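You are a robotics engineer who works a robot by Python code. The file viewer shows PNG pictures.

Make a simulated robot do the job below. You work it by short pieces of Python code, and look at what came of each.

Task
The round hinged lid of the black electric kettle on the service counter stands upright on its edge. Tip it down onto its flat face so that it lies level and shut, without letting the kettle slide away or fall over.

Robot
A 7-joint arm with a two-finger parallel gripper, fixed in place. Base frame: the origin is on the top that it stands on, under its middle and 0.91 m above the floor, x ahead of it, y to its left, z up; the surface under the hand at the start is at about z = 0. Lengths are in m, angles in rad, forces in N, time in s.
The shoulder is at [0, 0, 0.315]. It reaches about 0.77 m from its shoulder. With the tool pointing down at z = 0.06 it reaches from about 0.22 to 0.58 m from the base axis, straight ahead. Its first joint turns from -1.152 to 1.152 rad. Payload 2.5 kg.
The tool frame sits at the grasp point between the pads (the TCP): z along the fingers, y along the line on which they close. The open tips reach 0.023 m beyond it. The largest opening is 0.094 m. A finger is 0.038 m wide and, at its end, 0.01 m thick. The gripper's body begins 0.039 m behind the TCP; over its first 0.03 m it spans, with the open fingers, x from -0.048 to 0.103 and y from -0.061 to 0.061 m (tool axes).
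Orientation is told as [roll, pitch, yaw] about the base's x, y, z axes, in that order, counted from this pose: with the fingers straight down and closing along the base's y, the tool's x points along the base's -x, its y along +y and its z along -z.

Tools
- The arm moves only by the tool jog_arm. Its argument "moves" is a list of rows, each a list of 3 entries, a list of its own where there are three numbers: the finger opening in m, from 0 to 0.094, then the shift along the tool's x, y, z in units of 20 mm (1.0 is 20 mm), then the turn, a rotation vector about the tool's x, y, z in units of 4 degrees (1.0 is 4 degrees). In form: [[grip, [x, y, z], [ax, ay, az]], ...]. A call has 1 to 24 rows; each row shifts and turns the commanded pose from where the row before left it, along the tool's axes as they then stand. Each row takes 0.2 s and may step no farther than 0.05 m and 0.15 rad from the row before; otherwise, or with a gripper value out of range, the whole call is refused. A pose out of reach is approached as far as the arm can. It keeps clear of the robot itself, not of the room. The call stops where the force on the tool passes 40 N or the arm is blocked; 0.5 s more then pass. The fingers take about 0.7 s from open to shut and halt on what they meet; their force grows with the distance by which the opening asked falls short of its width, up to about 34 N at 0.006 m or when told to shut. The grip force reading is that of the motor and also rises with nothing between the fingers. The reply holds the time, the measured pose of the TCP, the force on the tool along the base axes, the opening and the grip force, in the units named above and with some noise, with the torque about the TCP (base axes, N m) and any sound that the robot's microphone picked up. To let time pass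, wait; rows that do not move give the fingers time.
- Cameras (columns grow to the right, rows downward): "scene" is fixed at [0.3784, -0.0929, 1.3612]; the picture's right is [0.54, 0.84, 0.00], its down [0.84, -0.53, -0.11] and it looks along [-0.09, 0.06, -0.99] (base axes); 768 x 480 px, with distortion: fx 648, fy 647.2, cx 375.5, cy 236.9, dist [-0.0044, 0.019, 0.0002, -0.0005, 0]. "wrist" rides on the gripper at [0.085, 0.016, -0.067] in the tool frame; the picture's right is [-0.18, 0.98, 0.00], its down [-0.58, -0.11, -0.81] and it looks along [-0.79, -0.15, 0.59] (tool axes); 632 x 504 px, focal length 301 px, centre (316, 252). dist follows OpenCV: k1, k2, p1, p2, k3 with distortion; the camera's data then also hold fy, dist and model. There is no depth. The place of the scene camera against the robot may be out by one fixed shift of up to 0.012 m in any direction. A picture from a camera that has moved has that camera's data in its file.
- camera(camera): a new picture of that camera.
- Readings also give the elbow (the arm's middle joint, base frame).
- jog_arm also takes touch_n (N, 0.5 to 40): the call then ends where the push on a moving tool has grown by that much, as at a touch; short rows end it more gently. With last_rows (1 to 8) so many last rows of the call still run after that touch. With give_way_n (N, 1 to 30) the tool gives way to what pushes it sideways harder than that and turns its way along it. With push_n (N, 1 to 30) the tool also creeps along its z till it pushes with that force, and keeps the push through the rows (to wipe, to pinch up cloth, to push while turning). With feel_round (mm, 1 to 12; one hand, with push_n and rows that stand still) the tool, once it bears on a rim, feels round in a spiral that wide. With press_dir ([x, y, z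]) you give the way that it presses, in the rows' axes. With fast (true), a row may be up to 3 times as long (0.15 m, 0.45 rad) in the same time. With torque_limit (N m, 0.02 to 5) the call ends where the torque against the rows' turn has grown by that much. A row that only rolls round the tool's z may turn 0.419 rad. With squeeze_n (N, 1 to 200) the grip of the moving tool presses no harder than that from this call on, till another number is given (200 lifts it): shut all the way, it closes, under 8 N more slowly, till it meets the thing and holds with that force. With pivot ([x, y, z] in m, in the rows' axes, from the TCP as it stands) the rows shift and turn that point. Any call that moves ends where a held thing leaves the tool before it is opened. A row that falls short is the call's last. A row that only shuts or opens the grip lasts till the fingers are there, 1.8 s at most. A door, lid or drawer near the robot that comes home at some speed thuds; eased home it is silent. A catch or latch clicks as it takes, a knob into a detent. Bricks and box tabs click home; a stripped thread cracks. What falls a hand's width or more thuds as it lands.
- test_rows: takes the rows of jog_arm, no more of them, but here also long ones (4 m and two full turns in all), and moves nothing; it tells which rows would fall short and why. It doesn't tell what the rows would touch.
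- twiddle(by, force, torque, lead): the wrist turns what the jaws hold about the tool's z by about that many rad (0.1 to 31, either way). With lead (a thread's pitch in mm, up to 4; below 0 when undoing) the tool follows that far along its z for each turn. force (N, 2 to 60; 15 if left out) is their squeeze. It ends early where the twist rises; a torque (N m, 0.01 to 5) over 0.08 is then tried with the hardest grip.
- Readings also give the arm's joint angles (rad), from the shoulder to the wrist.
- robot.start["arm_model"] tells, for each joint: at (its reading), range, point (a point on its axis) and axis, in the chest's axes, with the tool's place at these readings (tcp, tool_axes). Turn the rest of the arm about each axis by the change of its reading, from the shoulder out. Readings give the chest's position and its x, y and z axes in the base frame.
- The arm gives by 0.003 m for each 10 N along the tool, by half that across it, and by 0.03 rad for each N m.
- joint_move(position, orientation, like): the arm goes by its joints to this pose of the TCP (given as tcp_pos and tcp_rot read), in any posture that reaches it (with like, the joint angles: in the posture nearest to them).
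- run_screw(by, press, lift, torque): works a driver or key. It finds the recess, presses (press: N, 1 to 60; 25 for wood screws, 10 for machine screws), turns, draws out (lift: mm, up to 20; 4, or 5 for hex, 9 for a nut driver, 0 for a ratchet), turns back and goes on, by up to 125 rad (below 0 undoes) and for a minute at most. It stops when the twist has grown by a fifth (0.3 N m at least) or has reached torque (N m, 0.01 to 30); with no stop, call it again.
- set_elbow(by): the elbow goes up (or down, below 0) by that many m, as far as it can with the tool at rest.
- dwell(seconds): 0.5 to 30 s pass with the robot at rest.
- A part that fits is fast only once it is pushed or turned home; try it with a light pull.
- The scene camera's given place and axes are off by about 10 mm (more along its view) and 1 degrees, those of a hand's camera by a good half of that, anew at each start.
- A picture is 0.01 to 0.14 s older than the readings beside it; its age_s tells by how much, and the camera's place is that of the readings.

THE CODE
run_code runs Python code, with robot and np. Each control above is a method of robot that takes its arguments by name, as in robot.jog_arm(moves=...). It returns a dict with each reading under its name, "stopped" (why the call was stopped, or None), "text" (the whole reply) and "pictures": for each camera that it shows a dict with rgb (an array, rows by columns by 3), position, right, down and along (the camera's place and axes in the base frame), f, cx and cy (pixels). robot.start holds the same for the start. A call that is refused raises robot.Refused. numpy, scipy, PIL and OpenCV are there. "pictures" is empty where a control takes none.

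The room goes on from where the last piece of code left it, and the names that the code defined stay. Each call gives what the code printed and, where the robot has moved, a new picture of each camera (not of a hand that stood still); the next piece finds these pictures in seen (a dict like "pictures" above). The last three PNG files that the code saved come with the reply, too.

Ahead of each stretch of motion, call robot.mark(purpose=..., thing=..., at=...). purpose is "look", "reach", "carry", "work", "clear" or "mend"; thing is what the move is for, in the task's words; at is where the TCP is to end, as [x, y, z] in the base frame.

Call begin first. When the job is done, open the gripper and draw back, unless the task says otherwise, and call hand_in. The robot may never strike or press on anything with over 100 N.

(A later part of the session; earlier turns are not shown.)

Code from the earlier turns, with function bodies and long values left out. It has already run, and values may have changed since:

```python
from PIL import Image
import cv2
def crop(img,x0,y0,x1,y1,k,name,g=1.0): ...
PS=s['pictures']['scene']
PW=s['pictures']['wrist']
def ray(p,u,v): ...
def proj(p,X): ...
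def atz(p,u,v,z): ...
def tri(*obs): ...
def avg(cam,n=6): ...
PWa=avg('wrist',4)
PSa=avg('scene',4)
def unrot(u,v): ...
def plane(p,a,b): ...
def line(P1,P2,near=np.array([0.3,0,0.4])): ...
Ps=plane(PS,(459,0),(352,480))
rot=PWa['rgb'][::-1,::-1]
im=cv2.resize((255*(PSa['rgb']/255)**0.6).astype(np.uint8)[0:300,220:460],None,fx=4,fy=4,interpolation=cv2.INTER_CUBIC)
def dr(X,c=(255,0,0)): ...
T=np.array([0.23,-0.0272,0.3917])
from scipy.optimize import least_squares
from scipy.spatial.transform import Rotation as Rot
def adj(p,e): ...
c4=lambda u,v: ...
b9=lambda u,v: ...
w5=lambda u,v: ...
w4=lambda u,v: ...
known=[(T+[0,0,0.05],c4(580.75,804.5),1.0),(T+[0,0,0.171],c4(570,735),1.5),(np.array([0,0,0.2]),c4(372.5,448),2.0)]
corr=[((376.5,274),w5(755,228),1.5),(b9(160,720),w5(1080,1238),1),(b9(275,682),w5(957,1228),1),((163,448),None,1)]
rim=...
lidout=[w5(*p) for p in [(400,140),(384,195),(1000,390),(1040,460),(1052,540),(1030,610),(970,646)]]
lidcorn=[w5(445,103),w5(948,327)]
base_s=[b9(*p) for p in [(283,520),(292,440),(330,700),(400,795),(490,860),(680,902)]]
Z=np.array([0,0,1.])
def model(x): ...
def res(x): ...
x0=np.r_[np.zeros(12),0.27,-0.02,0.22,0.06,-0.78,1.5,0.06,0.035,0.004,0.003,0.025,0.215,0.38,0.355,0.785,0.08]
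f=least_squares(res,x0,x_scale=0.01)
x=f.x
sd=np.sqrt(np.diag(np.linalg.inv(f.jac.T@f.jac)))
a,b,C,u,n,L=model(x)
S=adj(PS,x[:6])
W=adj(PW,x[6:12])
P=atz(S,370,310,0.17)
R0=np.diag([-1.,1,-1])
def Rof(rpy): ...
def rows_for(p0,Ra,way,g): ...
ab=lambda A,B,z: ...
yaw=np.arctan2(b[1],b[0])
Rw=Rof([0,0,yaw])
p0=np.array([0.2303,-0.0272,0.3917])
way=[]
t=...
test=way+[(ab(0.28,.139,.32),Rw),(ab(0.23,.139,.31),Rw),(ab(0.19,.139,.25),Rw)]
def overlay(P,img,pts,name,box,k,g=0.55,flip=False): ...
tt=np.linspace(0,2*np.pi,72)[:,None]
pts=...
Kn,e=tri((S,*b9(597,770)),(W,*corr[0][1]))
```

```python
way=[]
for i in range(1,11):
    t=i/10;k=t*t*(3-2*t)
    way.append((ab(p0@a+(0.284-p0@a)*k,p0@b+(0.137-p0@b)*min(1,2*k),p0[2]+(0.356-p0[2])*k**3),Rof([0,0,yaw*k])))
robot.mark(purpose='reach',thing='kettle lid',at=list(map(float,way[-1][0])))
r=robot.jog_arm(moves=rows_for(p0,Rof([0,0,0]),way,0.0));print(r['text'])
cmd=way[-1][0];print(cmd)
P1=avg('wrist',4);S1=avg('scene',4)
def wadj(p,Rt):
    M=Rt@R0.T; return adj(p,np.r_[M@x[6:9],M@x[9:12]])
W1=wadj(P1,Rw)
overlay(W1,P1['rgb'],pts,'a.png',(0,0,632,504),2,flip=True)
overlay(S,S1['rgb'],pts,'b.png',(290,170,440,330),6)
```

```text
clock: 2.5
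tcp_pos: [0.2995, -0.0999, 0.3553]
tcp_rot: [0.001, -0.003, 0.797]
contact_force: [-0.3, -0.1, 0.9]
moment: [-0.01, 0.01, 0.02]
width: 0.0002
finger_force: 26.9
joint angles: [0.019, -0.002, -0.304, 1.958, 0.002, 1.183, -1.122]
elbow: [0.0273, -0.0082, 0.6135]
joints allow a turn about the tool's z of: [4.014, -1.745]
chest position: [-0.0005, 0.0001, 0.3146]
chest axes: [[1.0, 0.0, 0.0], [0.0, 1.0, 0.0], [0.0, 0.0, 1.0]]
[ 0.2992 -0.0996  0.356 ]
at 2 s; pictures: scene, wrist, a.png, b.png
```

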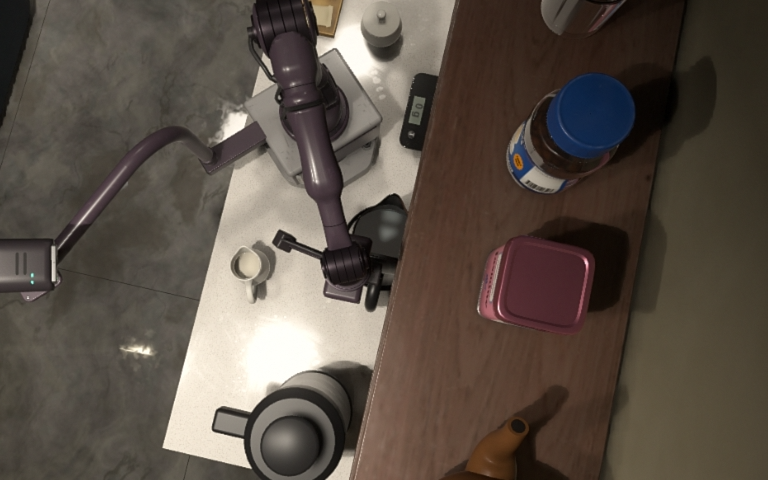

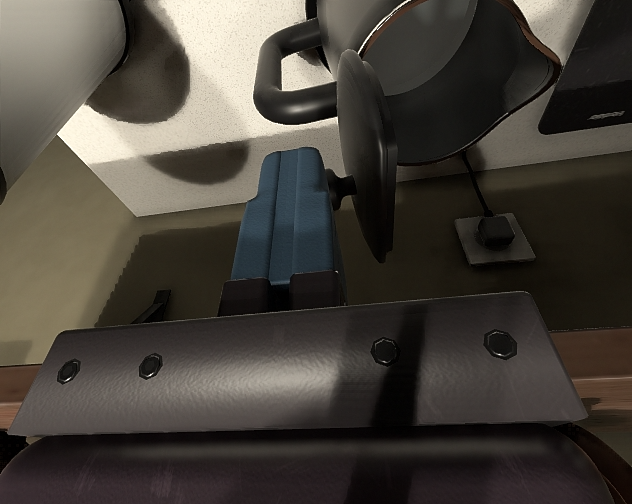

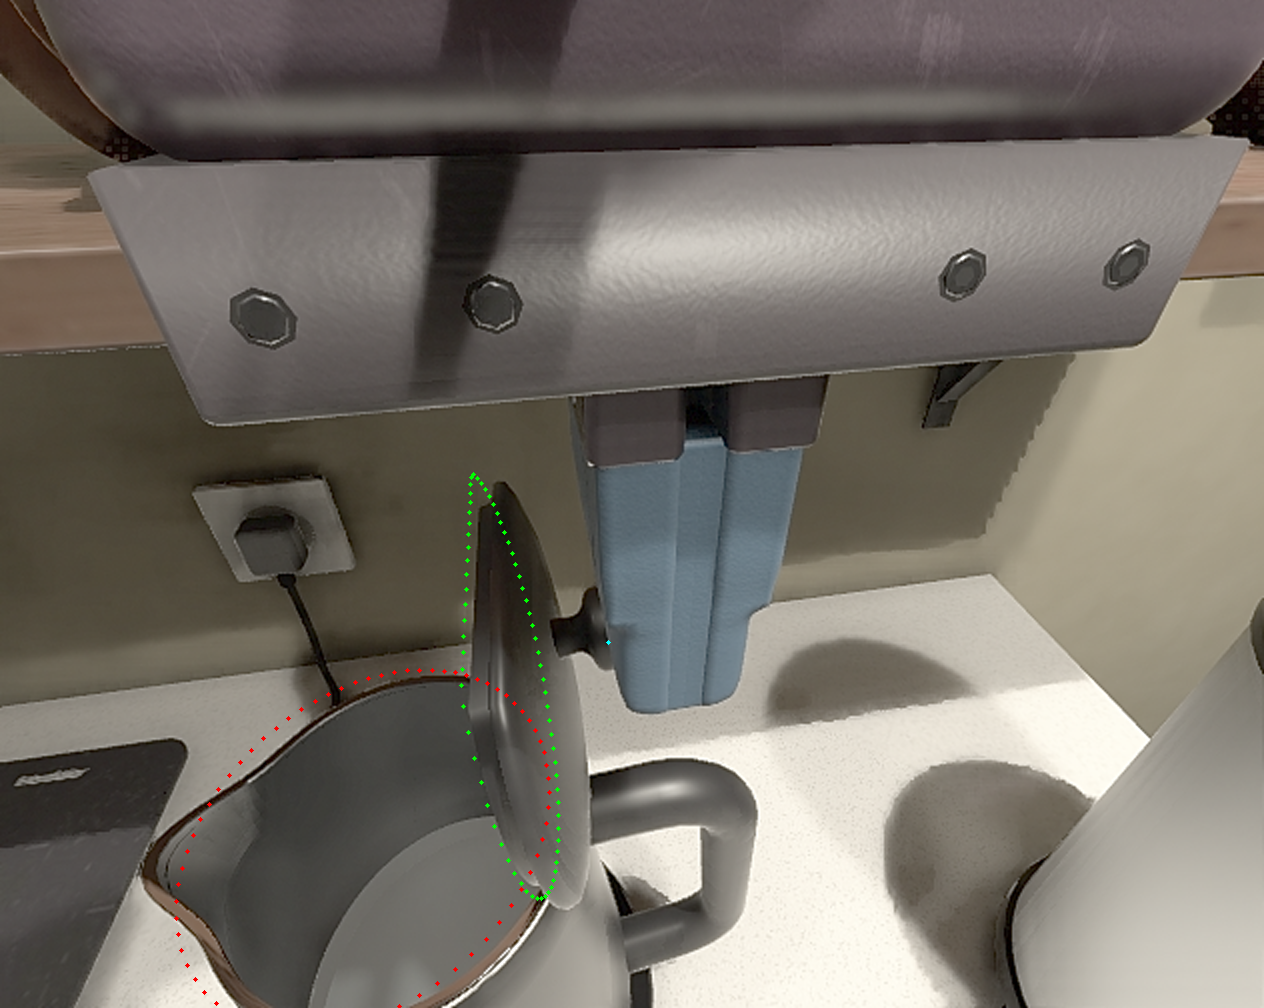

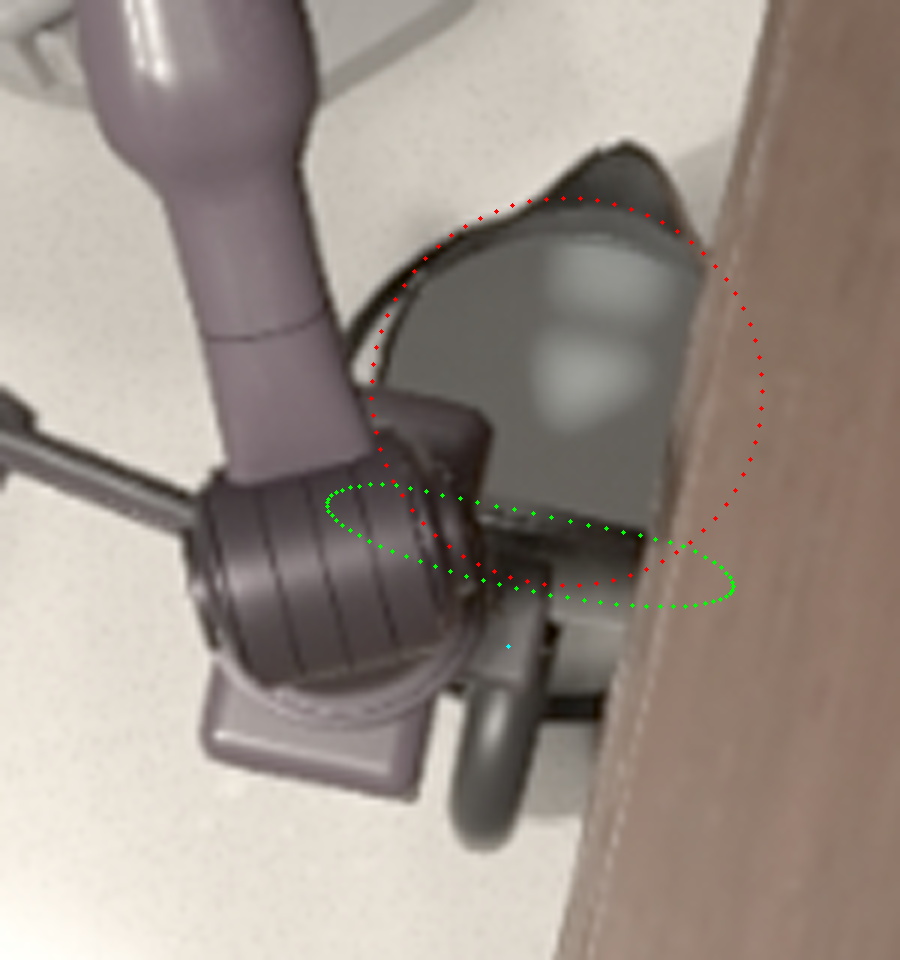

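```python
def AB(X): return np.array([X@a,X@b,X[2]])
for nm,(A_,B_) in {'adj':(W,W1),'raw':(PW,P1)}.items():
    for lab,p,q in [('far',w5(445,103),unrot(497,482)),('near',w5(948,327),unrot(488,708)),('nearplug',w5(885,378),unrot(470,712)),('farplug',w5(432,172),unrot(480,510)),('knob',w5(755,228),unrot(600,628)),('corner',(298,263),unrot(990,574)),('plug',unrot(85,858),unrot(286,578)),('socket',unrot(158,790),unrot(355,567))]:
        X,e=tri((A_,*p),(B_,*q));print(nm,lab,AB(X),round(e[0],4))
    print('tip proj',proj(B_,np.array(r['tcp_pos'])-b*0.019-Z*0.023),proj(B_,np.array(r['tcp_pos'])-b*0.016-Z*0.023),unrot(682,708))
    print('spout',AB(tri((S,290+628/6,170+143/6),(B_,*unrot(142,872)))[0]))
crop(P1['rgb'][::-1,::-1],50,220,400,504,4,'a.png',0.5)
```

```text
adj far [0.2539 0.2169 0.3167] 0.0004
adj near [0.2515 0.1343 0.3174] 0.0006
adj nearplug [0.2465 0.1397 0.3094] 0.0004
adj farplug [0.2474 0.215  0.3082] 0.0005
adj knob [0.2794 0.1749 0.2916] 0.0011
adj corner [ 0.7207  0.4446 -0.0146] 0.0001
adj plug [0.0742 0.4261 0.1145] 0.0006
adj socket [0.1139 0.4514 0.0961] 0.0008
tip proj [[297.0376 152.7182]] [[299.0124 159.8079]] (290.25, 149.25)
spout [0.1206 0.1759 0.2024]
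raw far [0.2576 0.2142 0.3151] 0.0008
raw near [0.2552 0.13   0.3161] 0.0008
raw nearplug [0.2501 0.1356 0.3078] 0.0009
raw farplug [0.2511 0.2123 0.3064] 0.0007
raw knob [0.2836 0.1712 0.29  ] 0.0003
raw corner [ 0.7292  0.4423 -0.0169] 0.0023
raw plug [0.0744 0.4289 0.1058] 0.0011
raw socket [0.1152 0.4545 0.0874] 0.001
tip proj [[311.3204 158.8848]] [[312.9286 165.6492]] (290.25, 149.25)
spout [0.1193 0.1761 0.1937]
at 2 s; pictures: a.png
```

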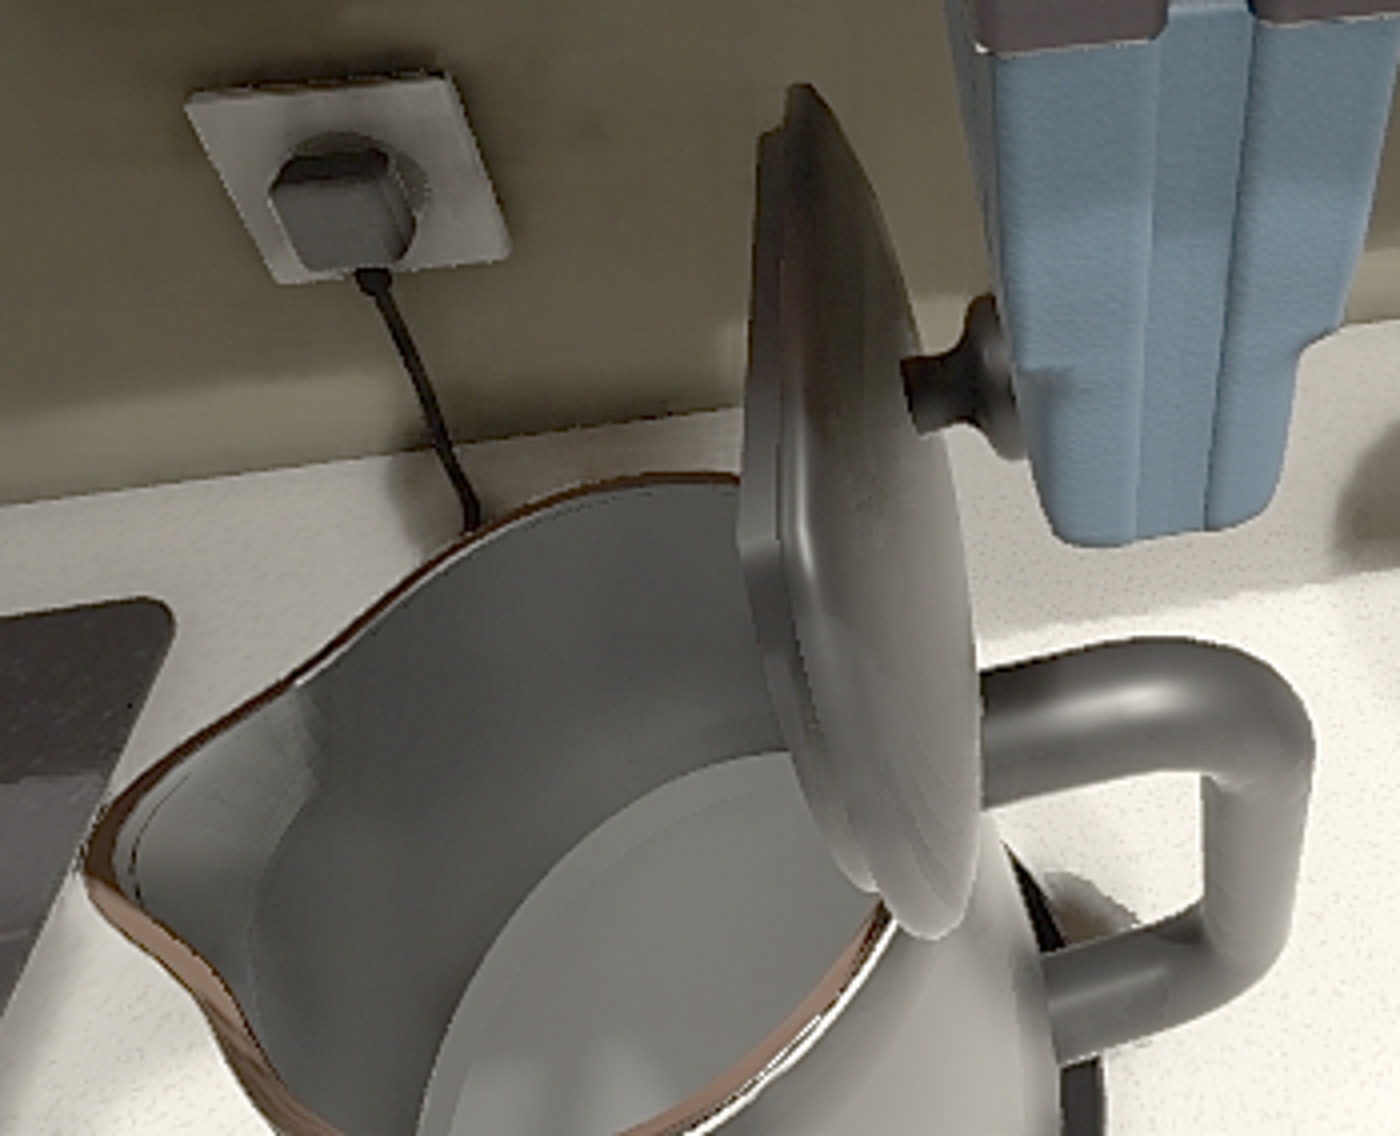

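```python
def arc(deg,r_=0.080,h=0.009):
    t=np.radians(deg)
    return ab(0.263-r_*np.cos(t)+h*np.sin(t)+0.008,0.140,0.218+r_*np.sin(t)+h*np.cos(t)+0.022)
way=[(ab(0.284,0.138,0.346),Rw),(ab(0.283,0.139,0.332),Rw),(ab(0.280,0.140,0.323),Rw),(ab(0.275,0.140,0.320),Rw)]
robot.mark(purpose='reach',thing='kettle lid',at=list(map(float,way[-1][0])))
r=robot.jog_arm(moves=rows_for(cmd,Rw,way,0.0));print(r['text']);cmd=way[-1][0]
if not r['stopped'] and np.linalg.norm(r['contact_force'])<4:
    way=[(arc(d),Rw) for d in np.linspace(83,48,12)]
    robot.mark(purpose='work',thing='kettle lid',at=list(map(float,way[-1][0])))
    r=robot.jog_arm(moves=rows_for(cmd,Rw,way,0.0),touch_n=3.5);print(r['text']);cmd=way[-1][0]
print(AB(np.array(r['tcp_pos'])),AB(cmd))
P2=avg('wrist',3)
overlay(wadj(P2,Rw),P2['rgb'],pts[:1],'a.png',(0,0,632,504),2,flip=True)
```

```text
clock: 3.7
tcp_pos: [0.2948, -0.0909, 0.3189]
tcp_rot: [0.001, -0.001, 0.797]
contact_force: [0.7, 0.3, -0.6]
moment: [-0.01, 0.01, 0.03]
width: 0.0002
finger_force: 26.5
joint angles: [0.012, 0.024, -0.293, 2.063, 0.009, 1.056, -1.108]
elbow: [0.0354, -0.0067, 0.6126]
joints allow a turn about the tool's z of: [4.014, -1.745]
chest position: [-0.0005, 0.0001, 0.3146]
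chest axes: [[1.0, 0.0, 0.0], [0.0, 1.0, 0.0], [0.0, 0.0, 1.0]]
clock: 6.4
tcp_pos: [0.2596, -0.0556, 0.3057]
tcp_rot: [0.001, -0.001, 0.799]
contact_force: [0.5, -0.4, -0.3]
moment: [0.0, -0.01, 0.02]
width: 0.0002
finger_force: 26.4
joint angles: [-0.033, -0.101, -0.236, 2.241, -0.028, 0.998, -0.984]
elbow: [-0.0029, -0.008, 0.616]
joints allow a turn about the tool's z of: [4.014, -2.094]
chest position: [-0.0005, 0.0001, 0.3146]
chest axes: [[1.0, 0.0, 0.0], [0.0, 1.0, 0.0], [0.0, 0.0, 1.0]]
heard: click
[0.225  0.141  0.3057] [0.2242 0.14   0.3055]
at 6 s; pictures: scene, wrist, a.png
```

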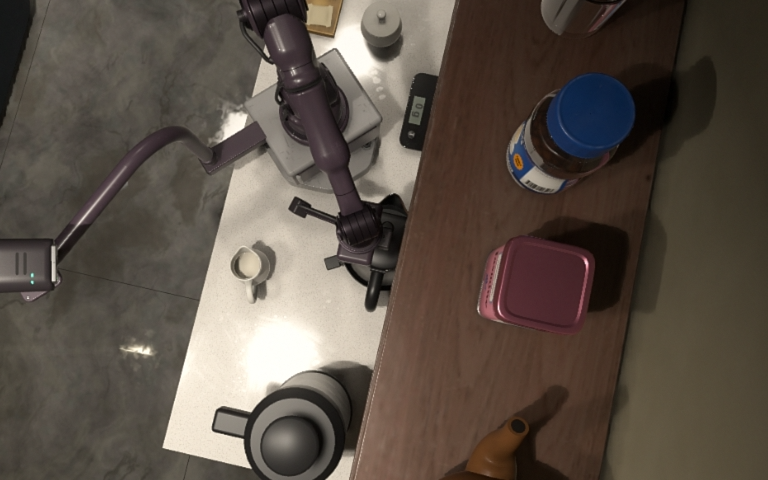

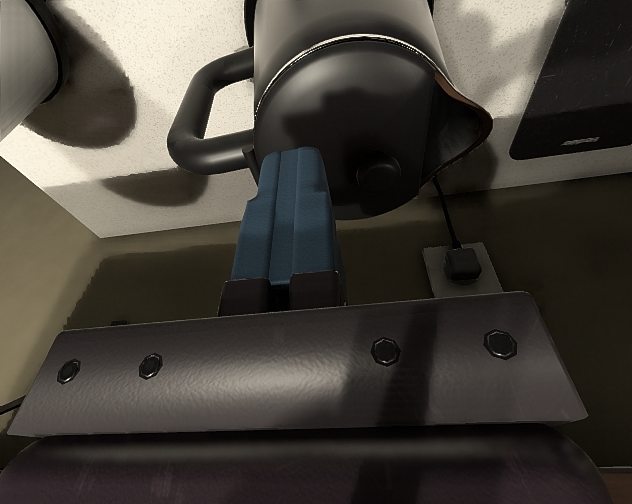

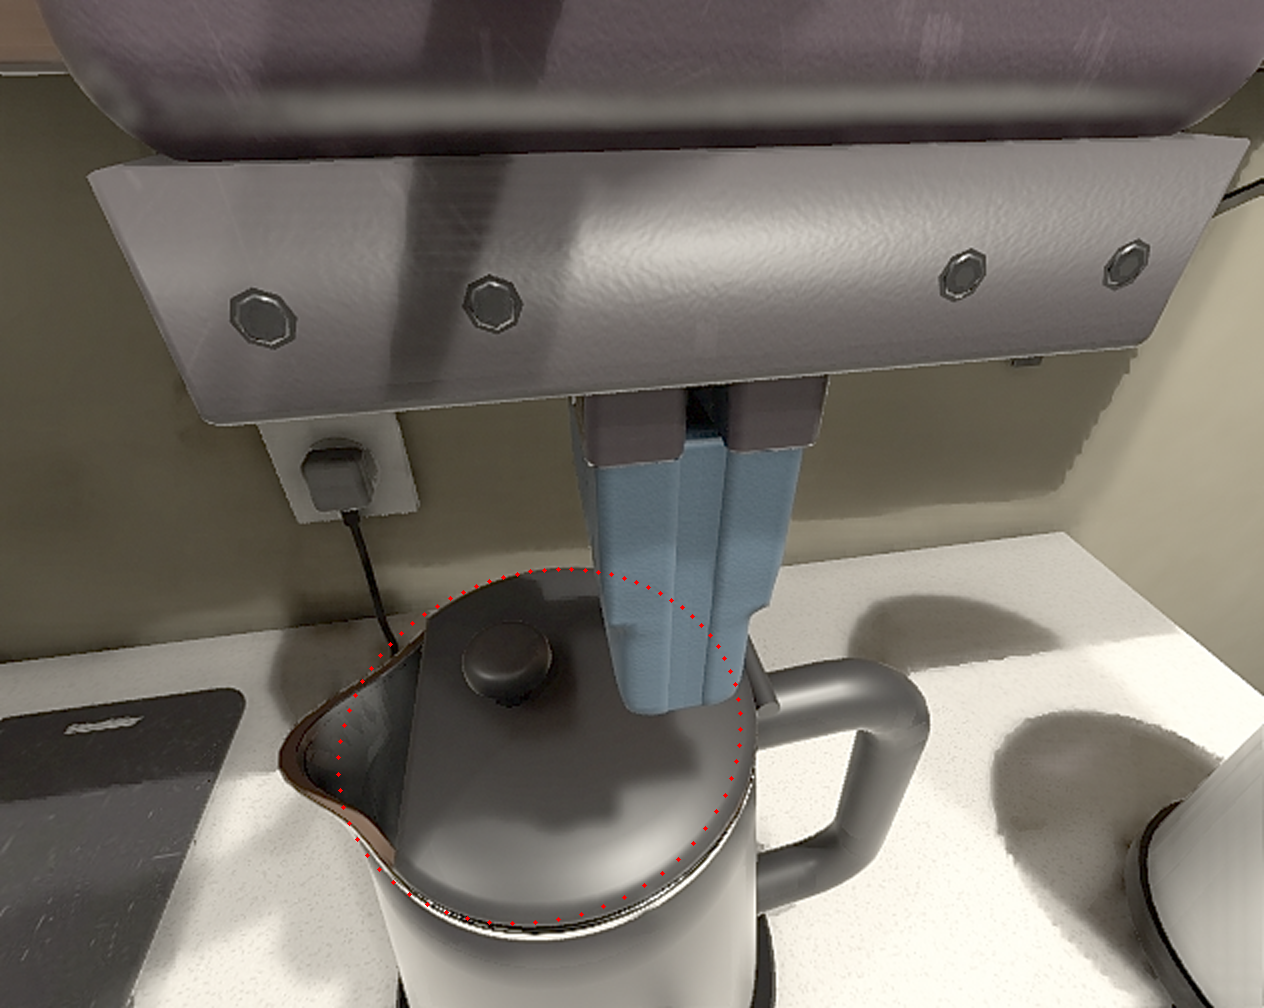

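```python
P2=avg('wrist',6);S2=avg('scene',4)
crop(P2['rgb'][::-1,::-1],130,270,410,490,5,'a.png',0.5)
im=np.hstack([PSa['rgb'][180:320,315:415],S2['rgb'][180:320,315:415]]);crop(im,0,0,200,140,7,'b.png',0.55)
W2=wadj(P2,Rw)
print('spout',tri((W1,*unrot(142,872)),(W2,*unrot(279,762))), AB(tri((W1,*unrot(142,872)),(W2,*unrot(279,762)))[0]))
def atb(P,p,B):
    o,d=ray(P,*p);return AB(o+d*(B-o@b)/(d@b))
print('near corner',atb(W2,unrot(395,858),0.1343),'far corner',atb(W2,unrot(427,620),0.2169),'hinge',atb(W2,unrot(755,675),0.1755),'knob',atb(W2,unrot(507,660),0.1749))
```

```text
spout (array([0.2089, 0.0387, 0.2085]), [0.001197266604712716, 0.0011972666047127074]) [0.1228 0.1733 0.2085]
near corner [0.1622 0.1343 0.2215] far corner [0.1617 0.2169 0.2154] hinge [0.268  0.1755 0.2118] knob [0.1913 0.1749 0.2377]
at 6 s; pictures: a.png, b.png
```

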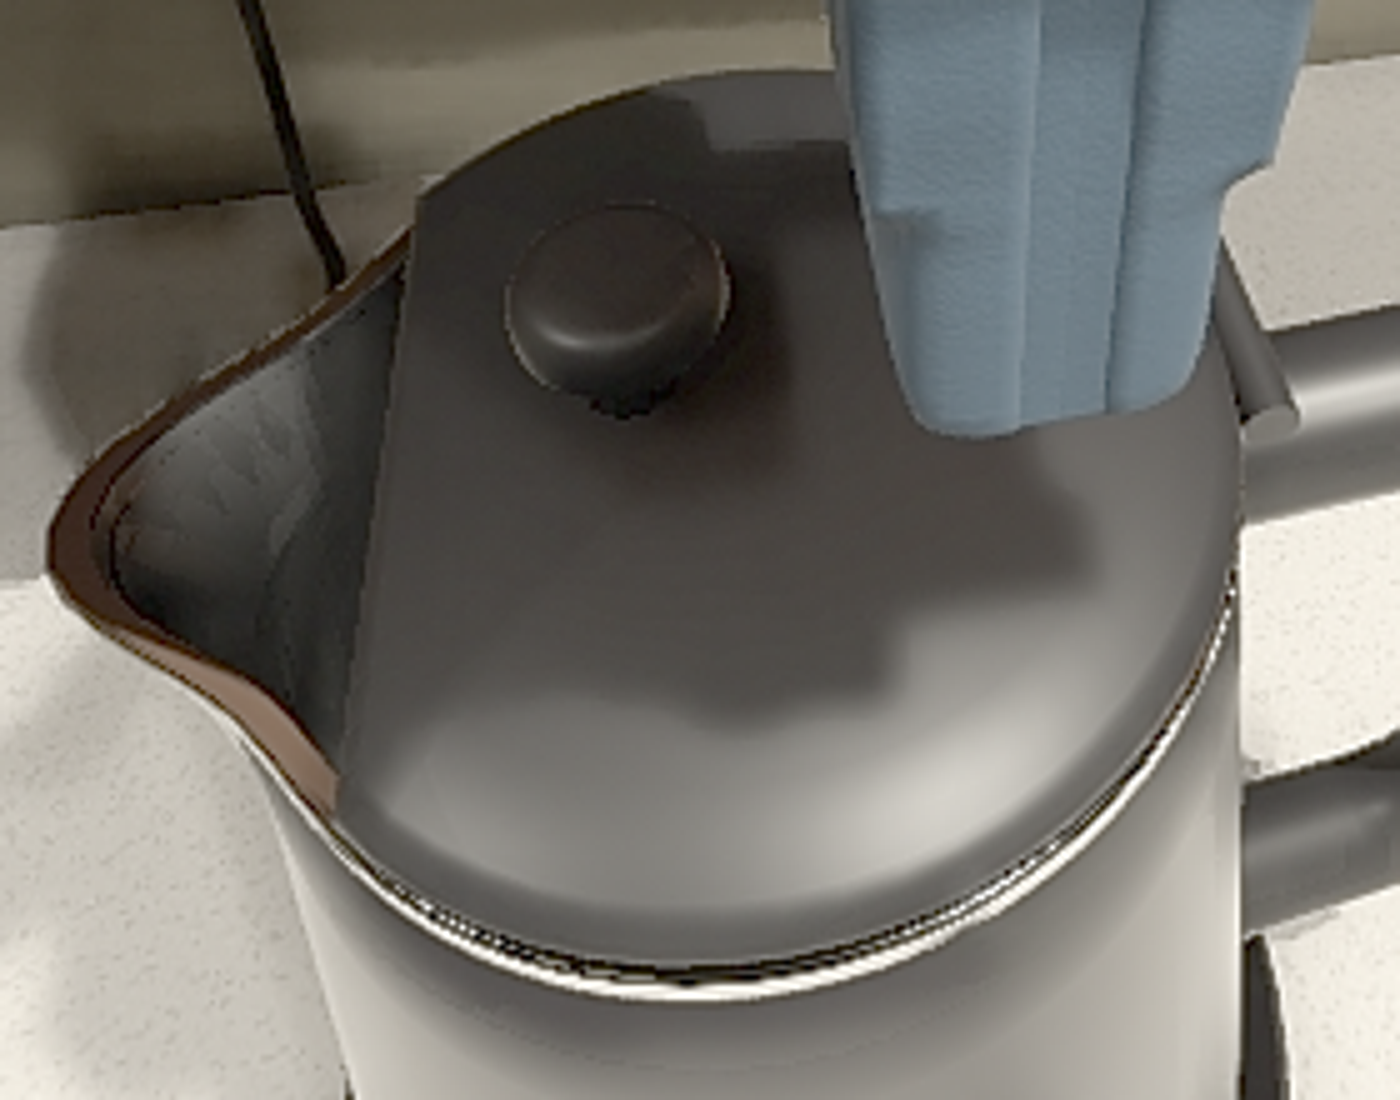

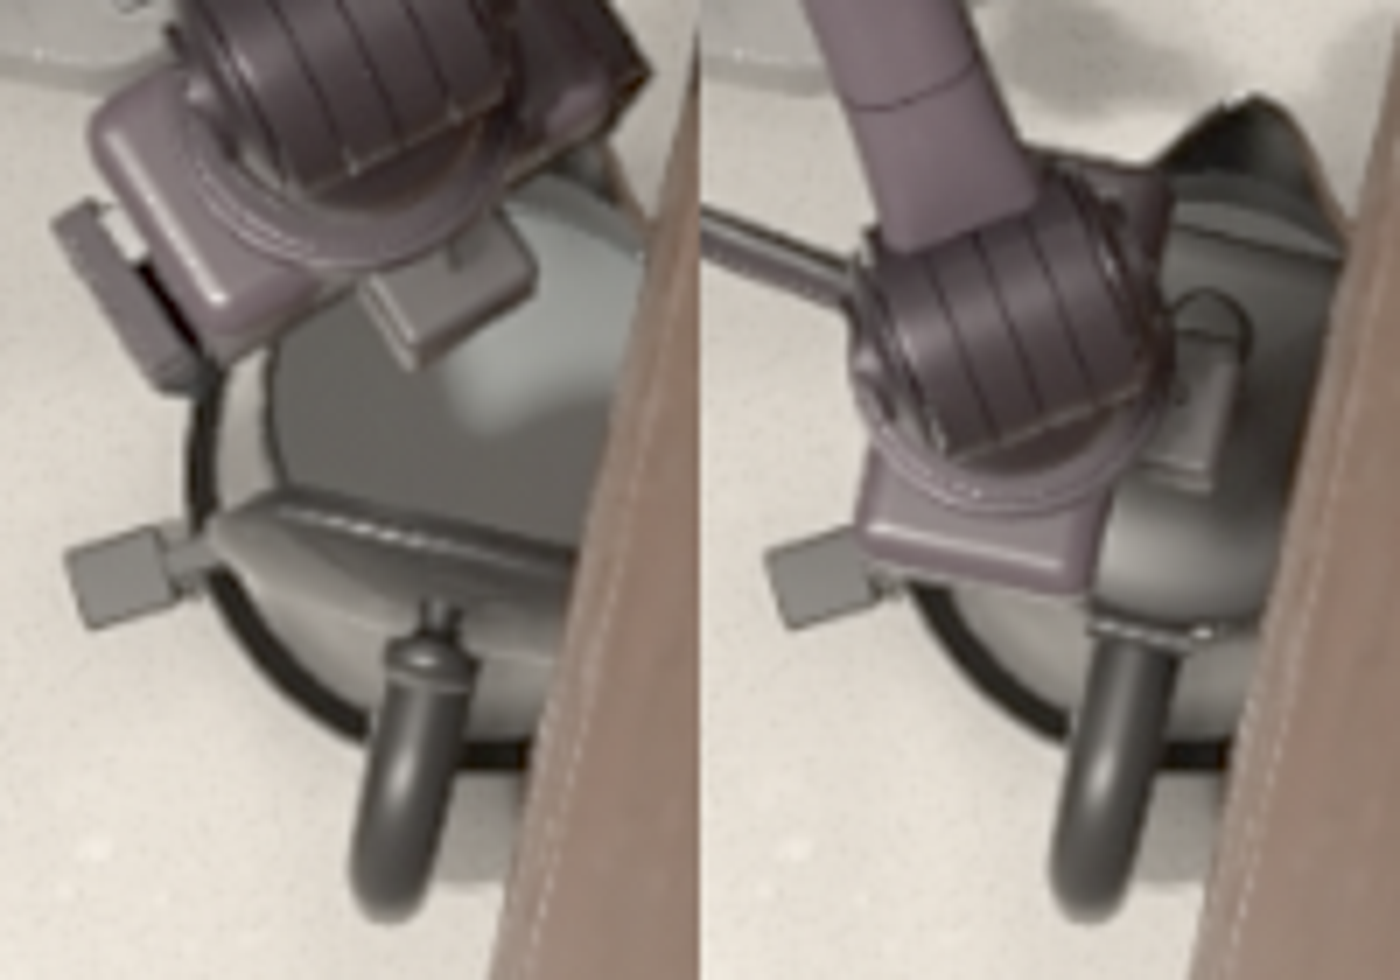

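```python
goal=ab(0.255,0.07,0.36)
way=[(cmd+(goal-cmd)*(t*t*(3-2*t)),Rw) for t in np.linspace(0,1,7)[1:]]
robot.mark(purpose='clear',thing='kettle lid',at=list(map(float,goal)))
r=robot.jog_arm(moves=rows_for(cmd,Rw,way,0.094));print(r['text']);cmd=goal
P3=avg('wrist',6);S3=avg('scene',4)
crop(P3['rgb'][::-1,::-1],150,230,420,470,5,'a.png',0.5)
im=np.hstack([PSa['rgb'][180:320,315:415],S3['rgb'][180:320,315:415]]);crop(im,0,0,200,140,7,'b.png',0.55)
```

```text
clock: 8.0
tcp_pos: [0.2288, -0.1271, 0.3597]
tcp_rot: [0.002, -0.005, 0.797]
contact_force: [0.8, -1.0, 0.0]
moment: [0.01, -0.01, 0.02]
width: 0.0938
finger_force: 0.0
joint angles: [0.073, -0.195, -0.384, 2.121, -0.075, 1.204, -1.223]
elbow: [-0.0335, -0.0054, 0.6143]
joints allow a turn about the tool's z of: [4.363, -2.443]
chest position: [-0.0005, 0.0001, 0.3146]
chest axes: [[1.0, 0.0, 0.0], [0.0, 1.0, 0.0], [0.0, 0.0, 1.0]]
at 8 s; pictures: scene, wrist, a.png, b.png
```

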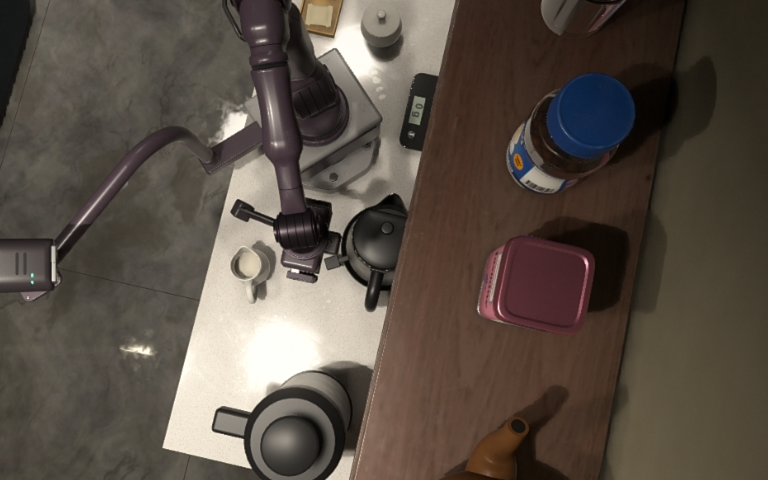

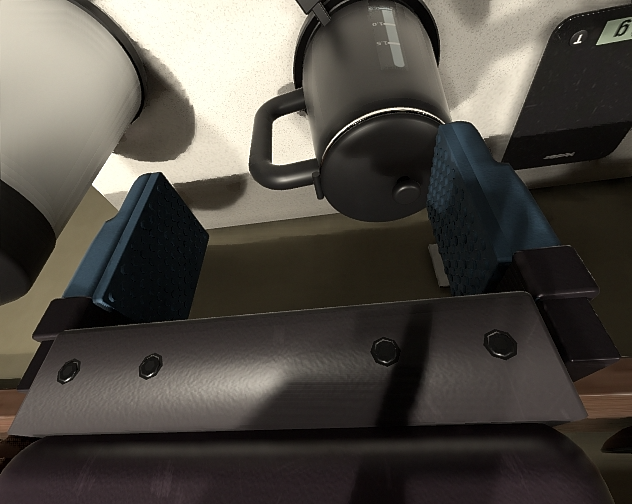

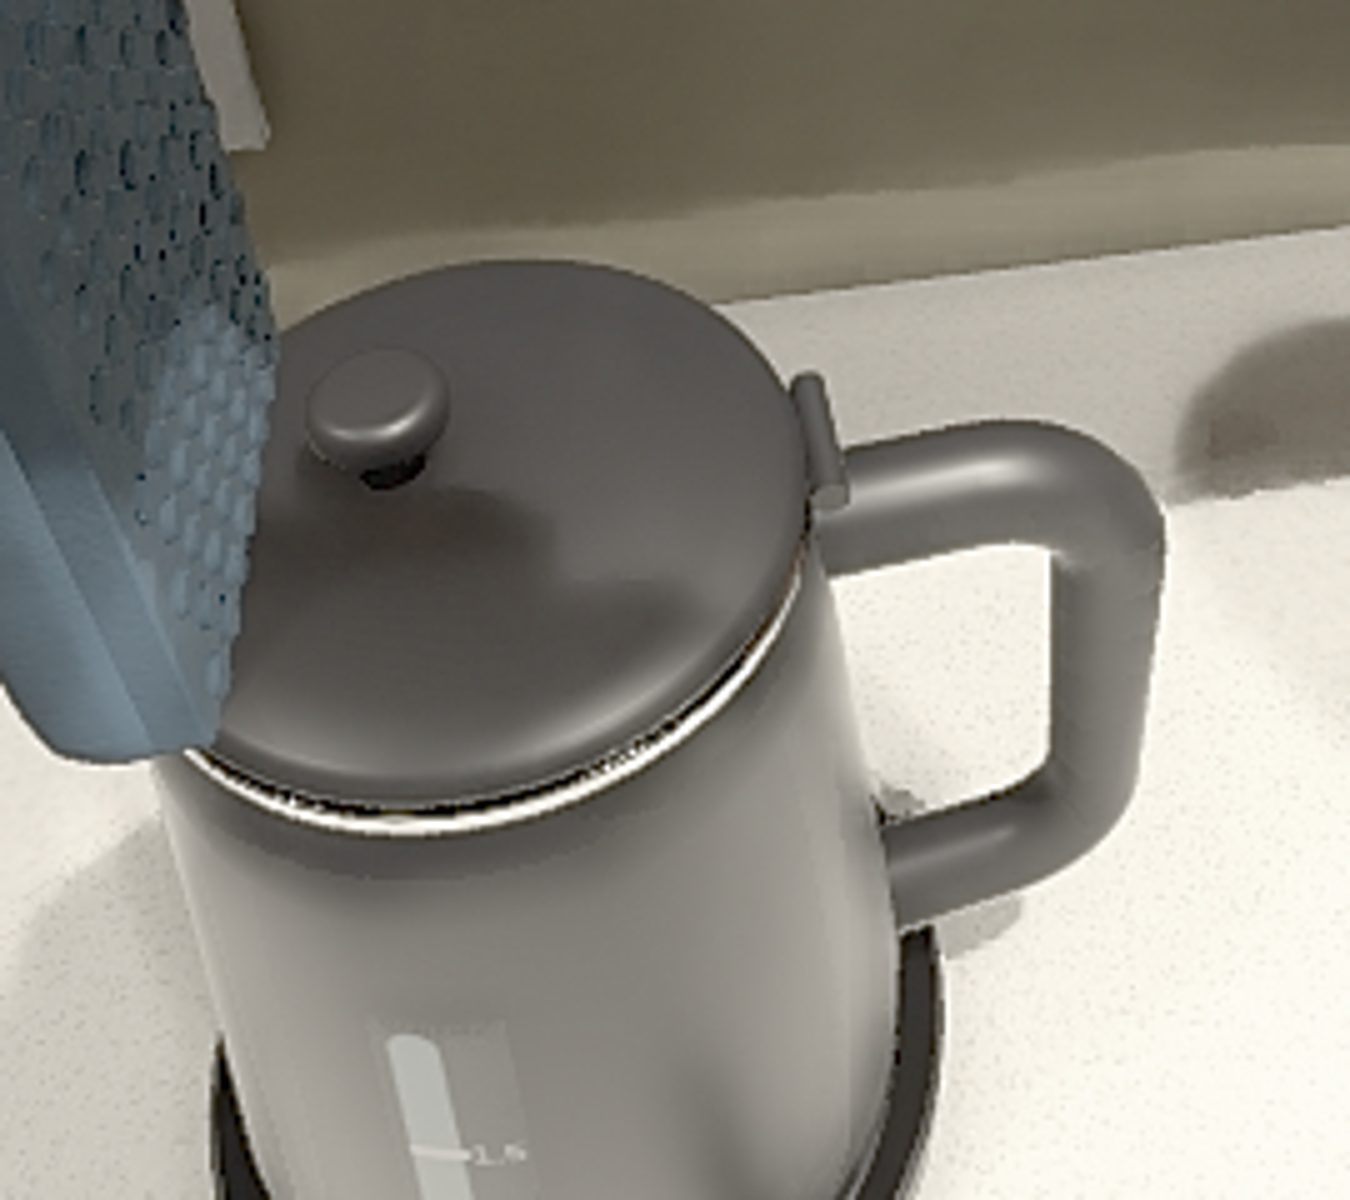

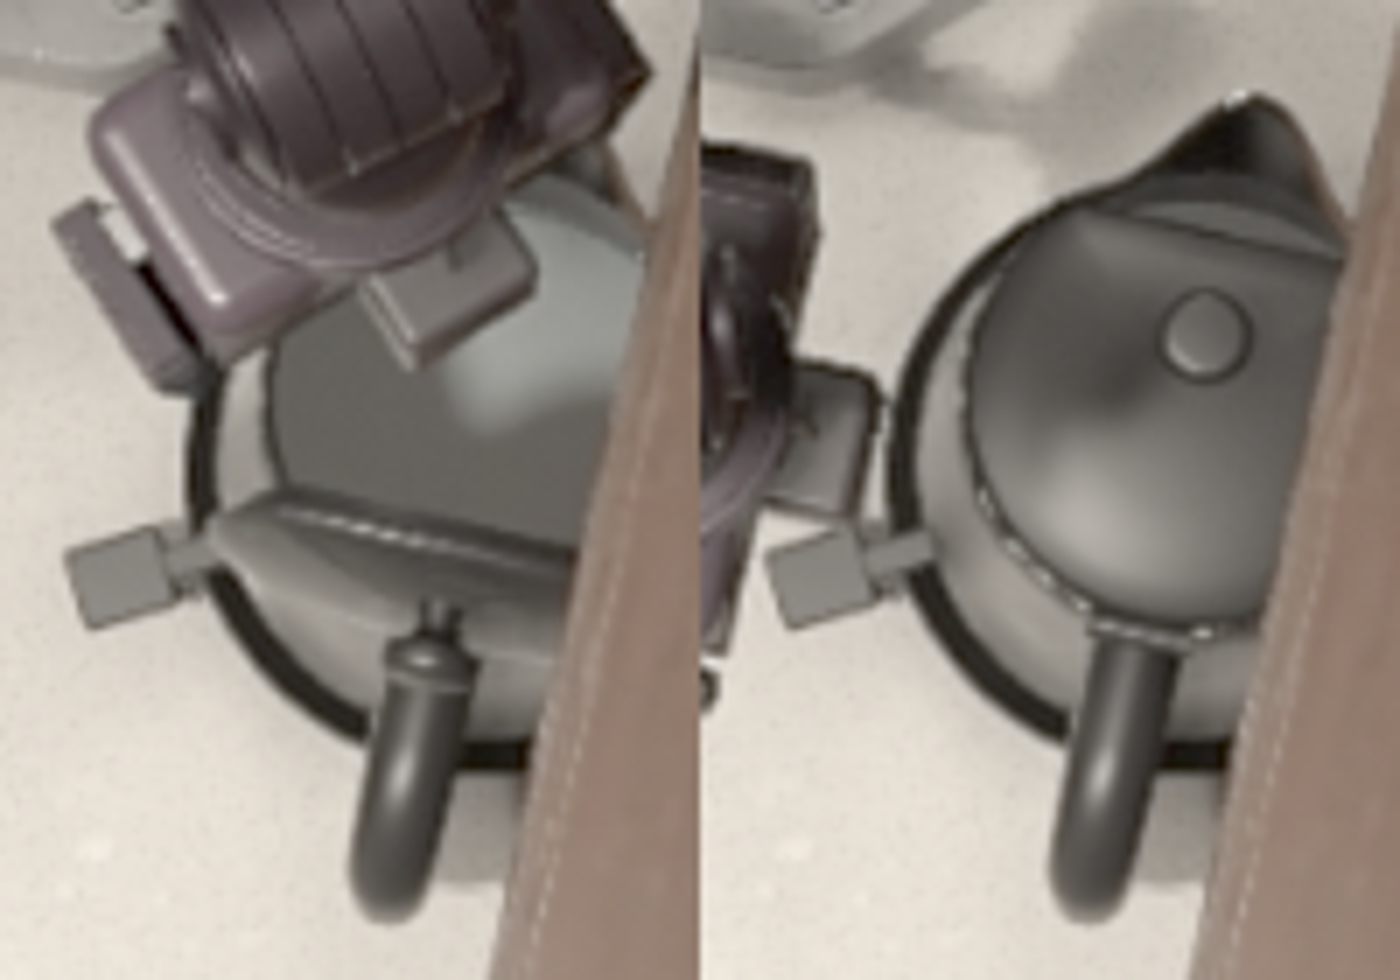

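Request:
hand_in()

```text
Handed in.
```

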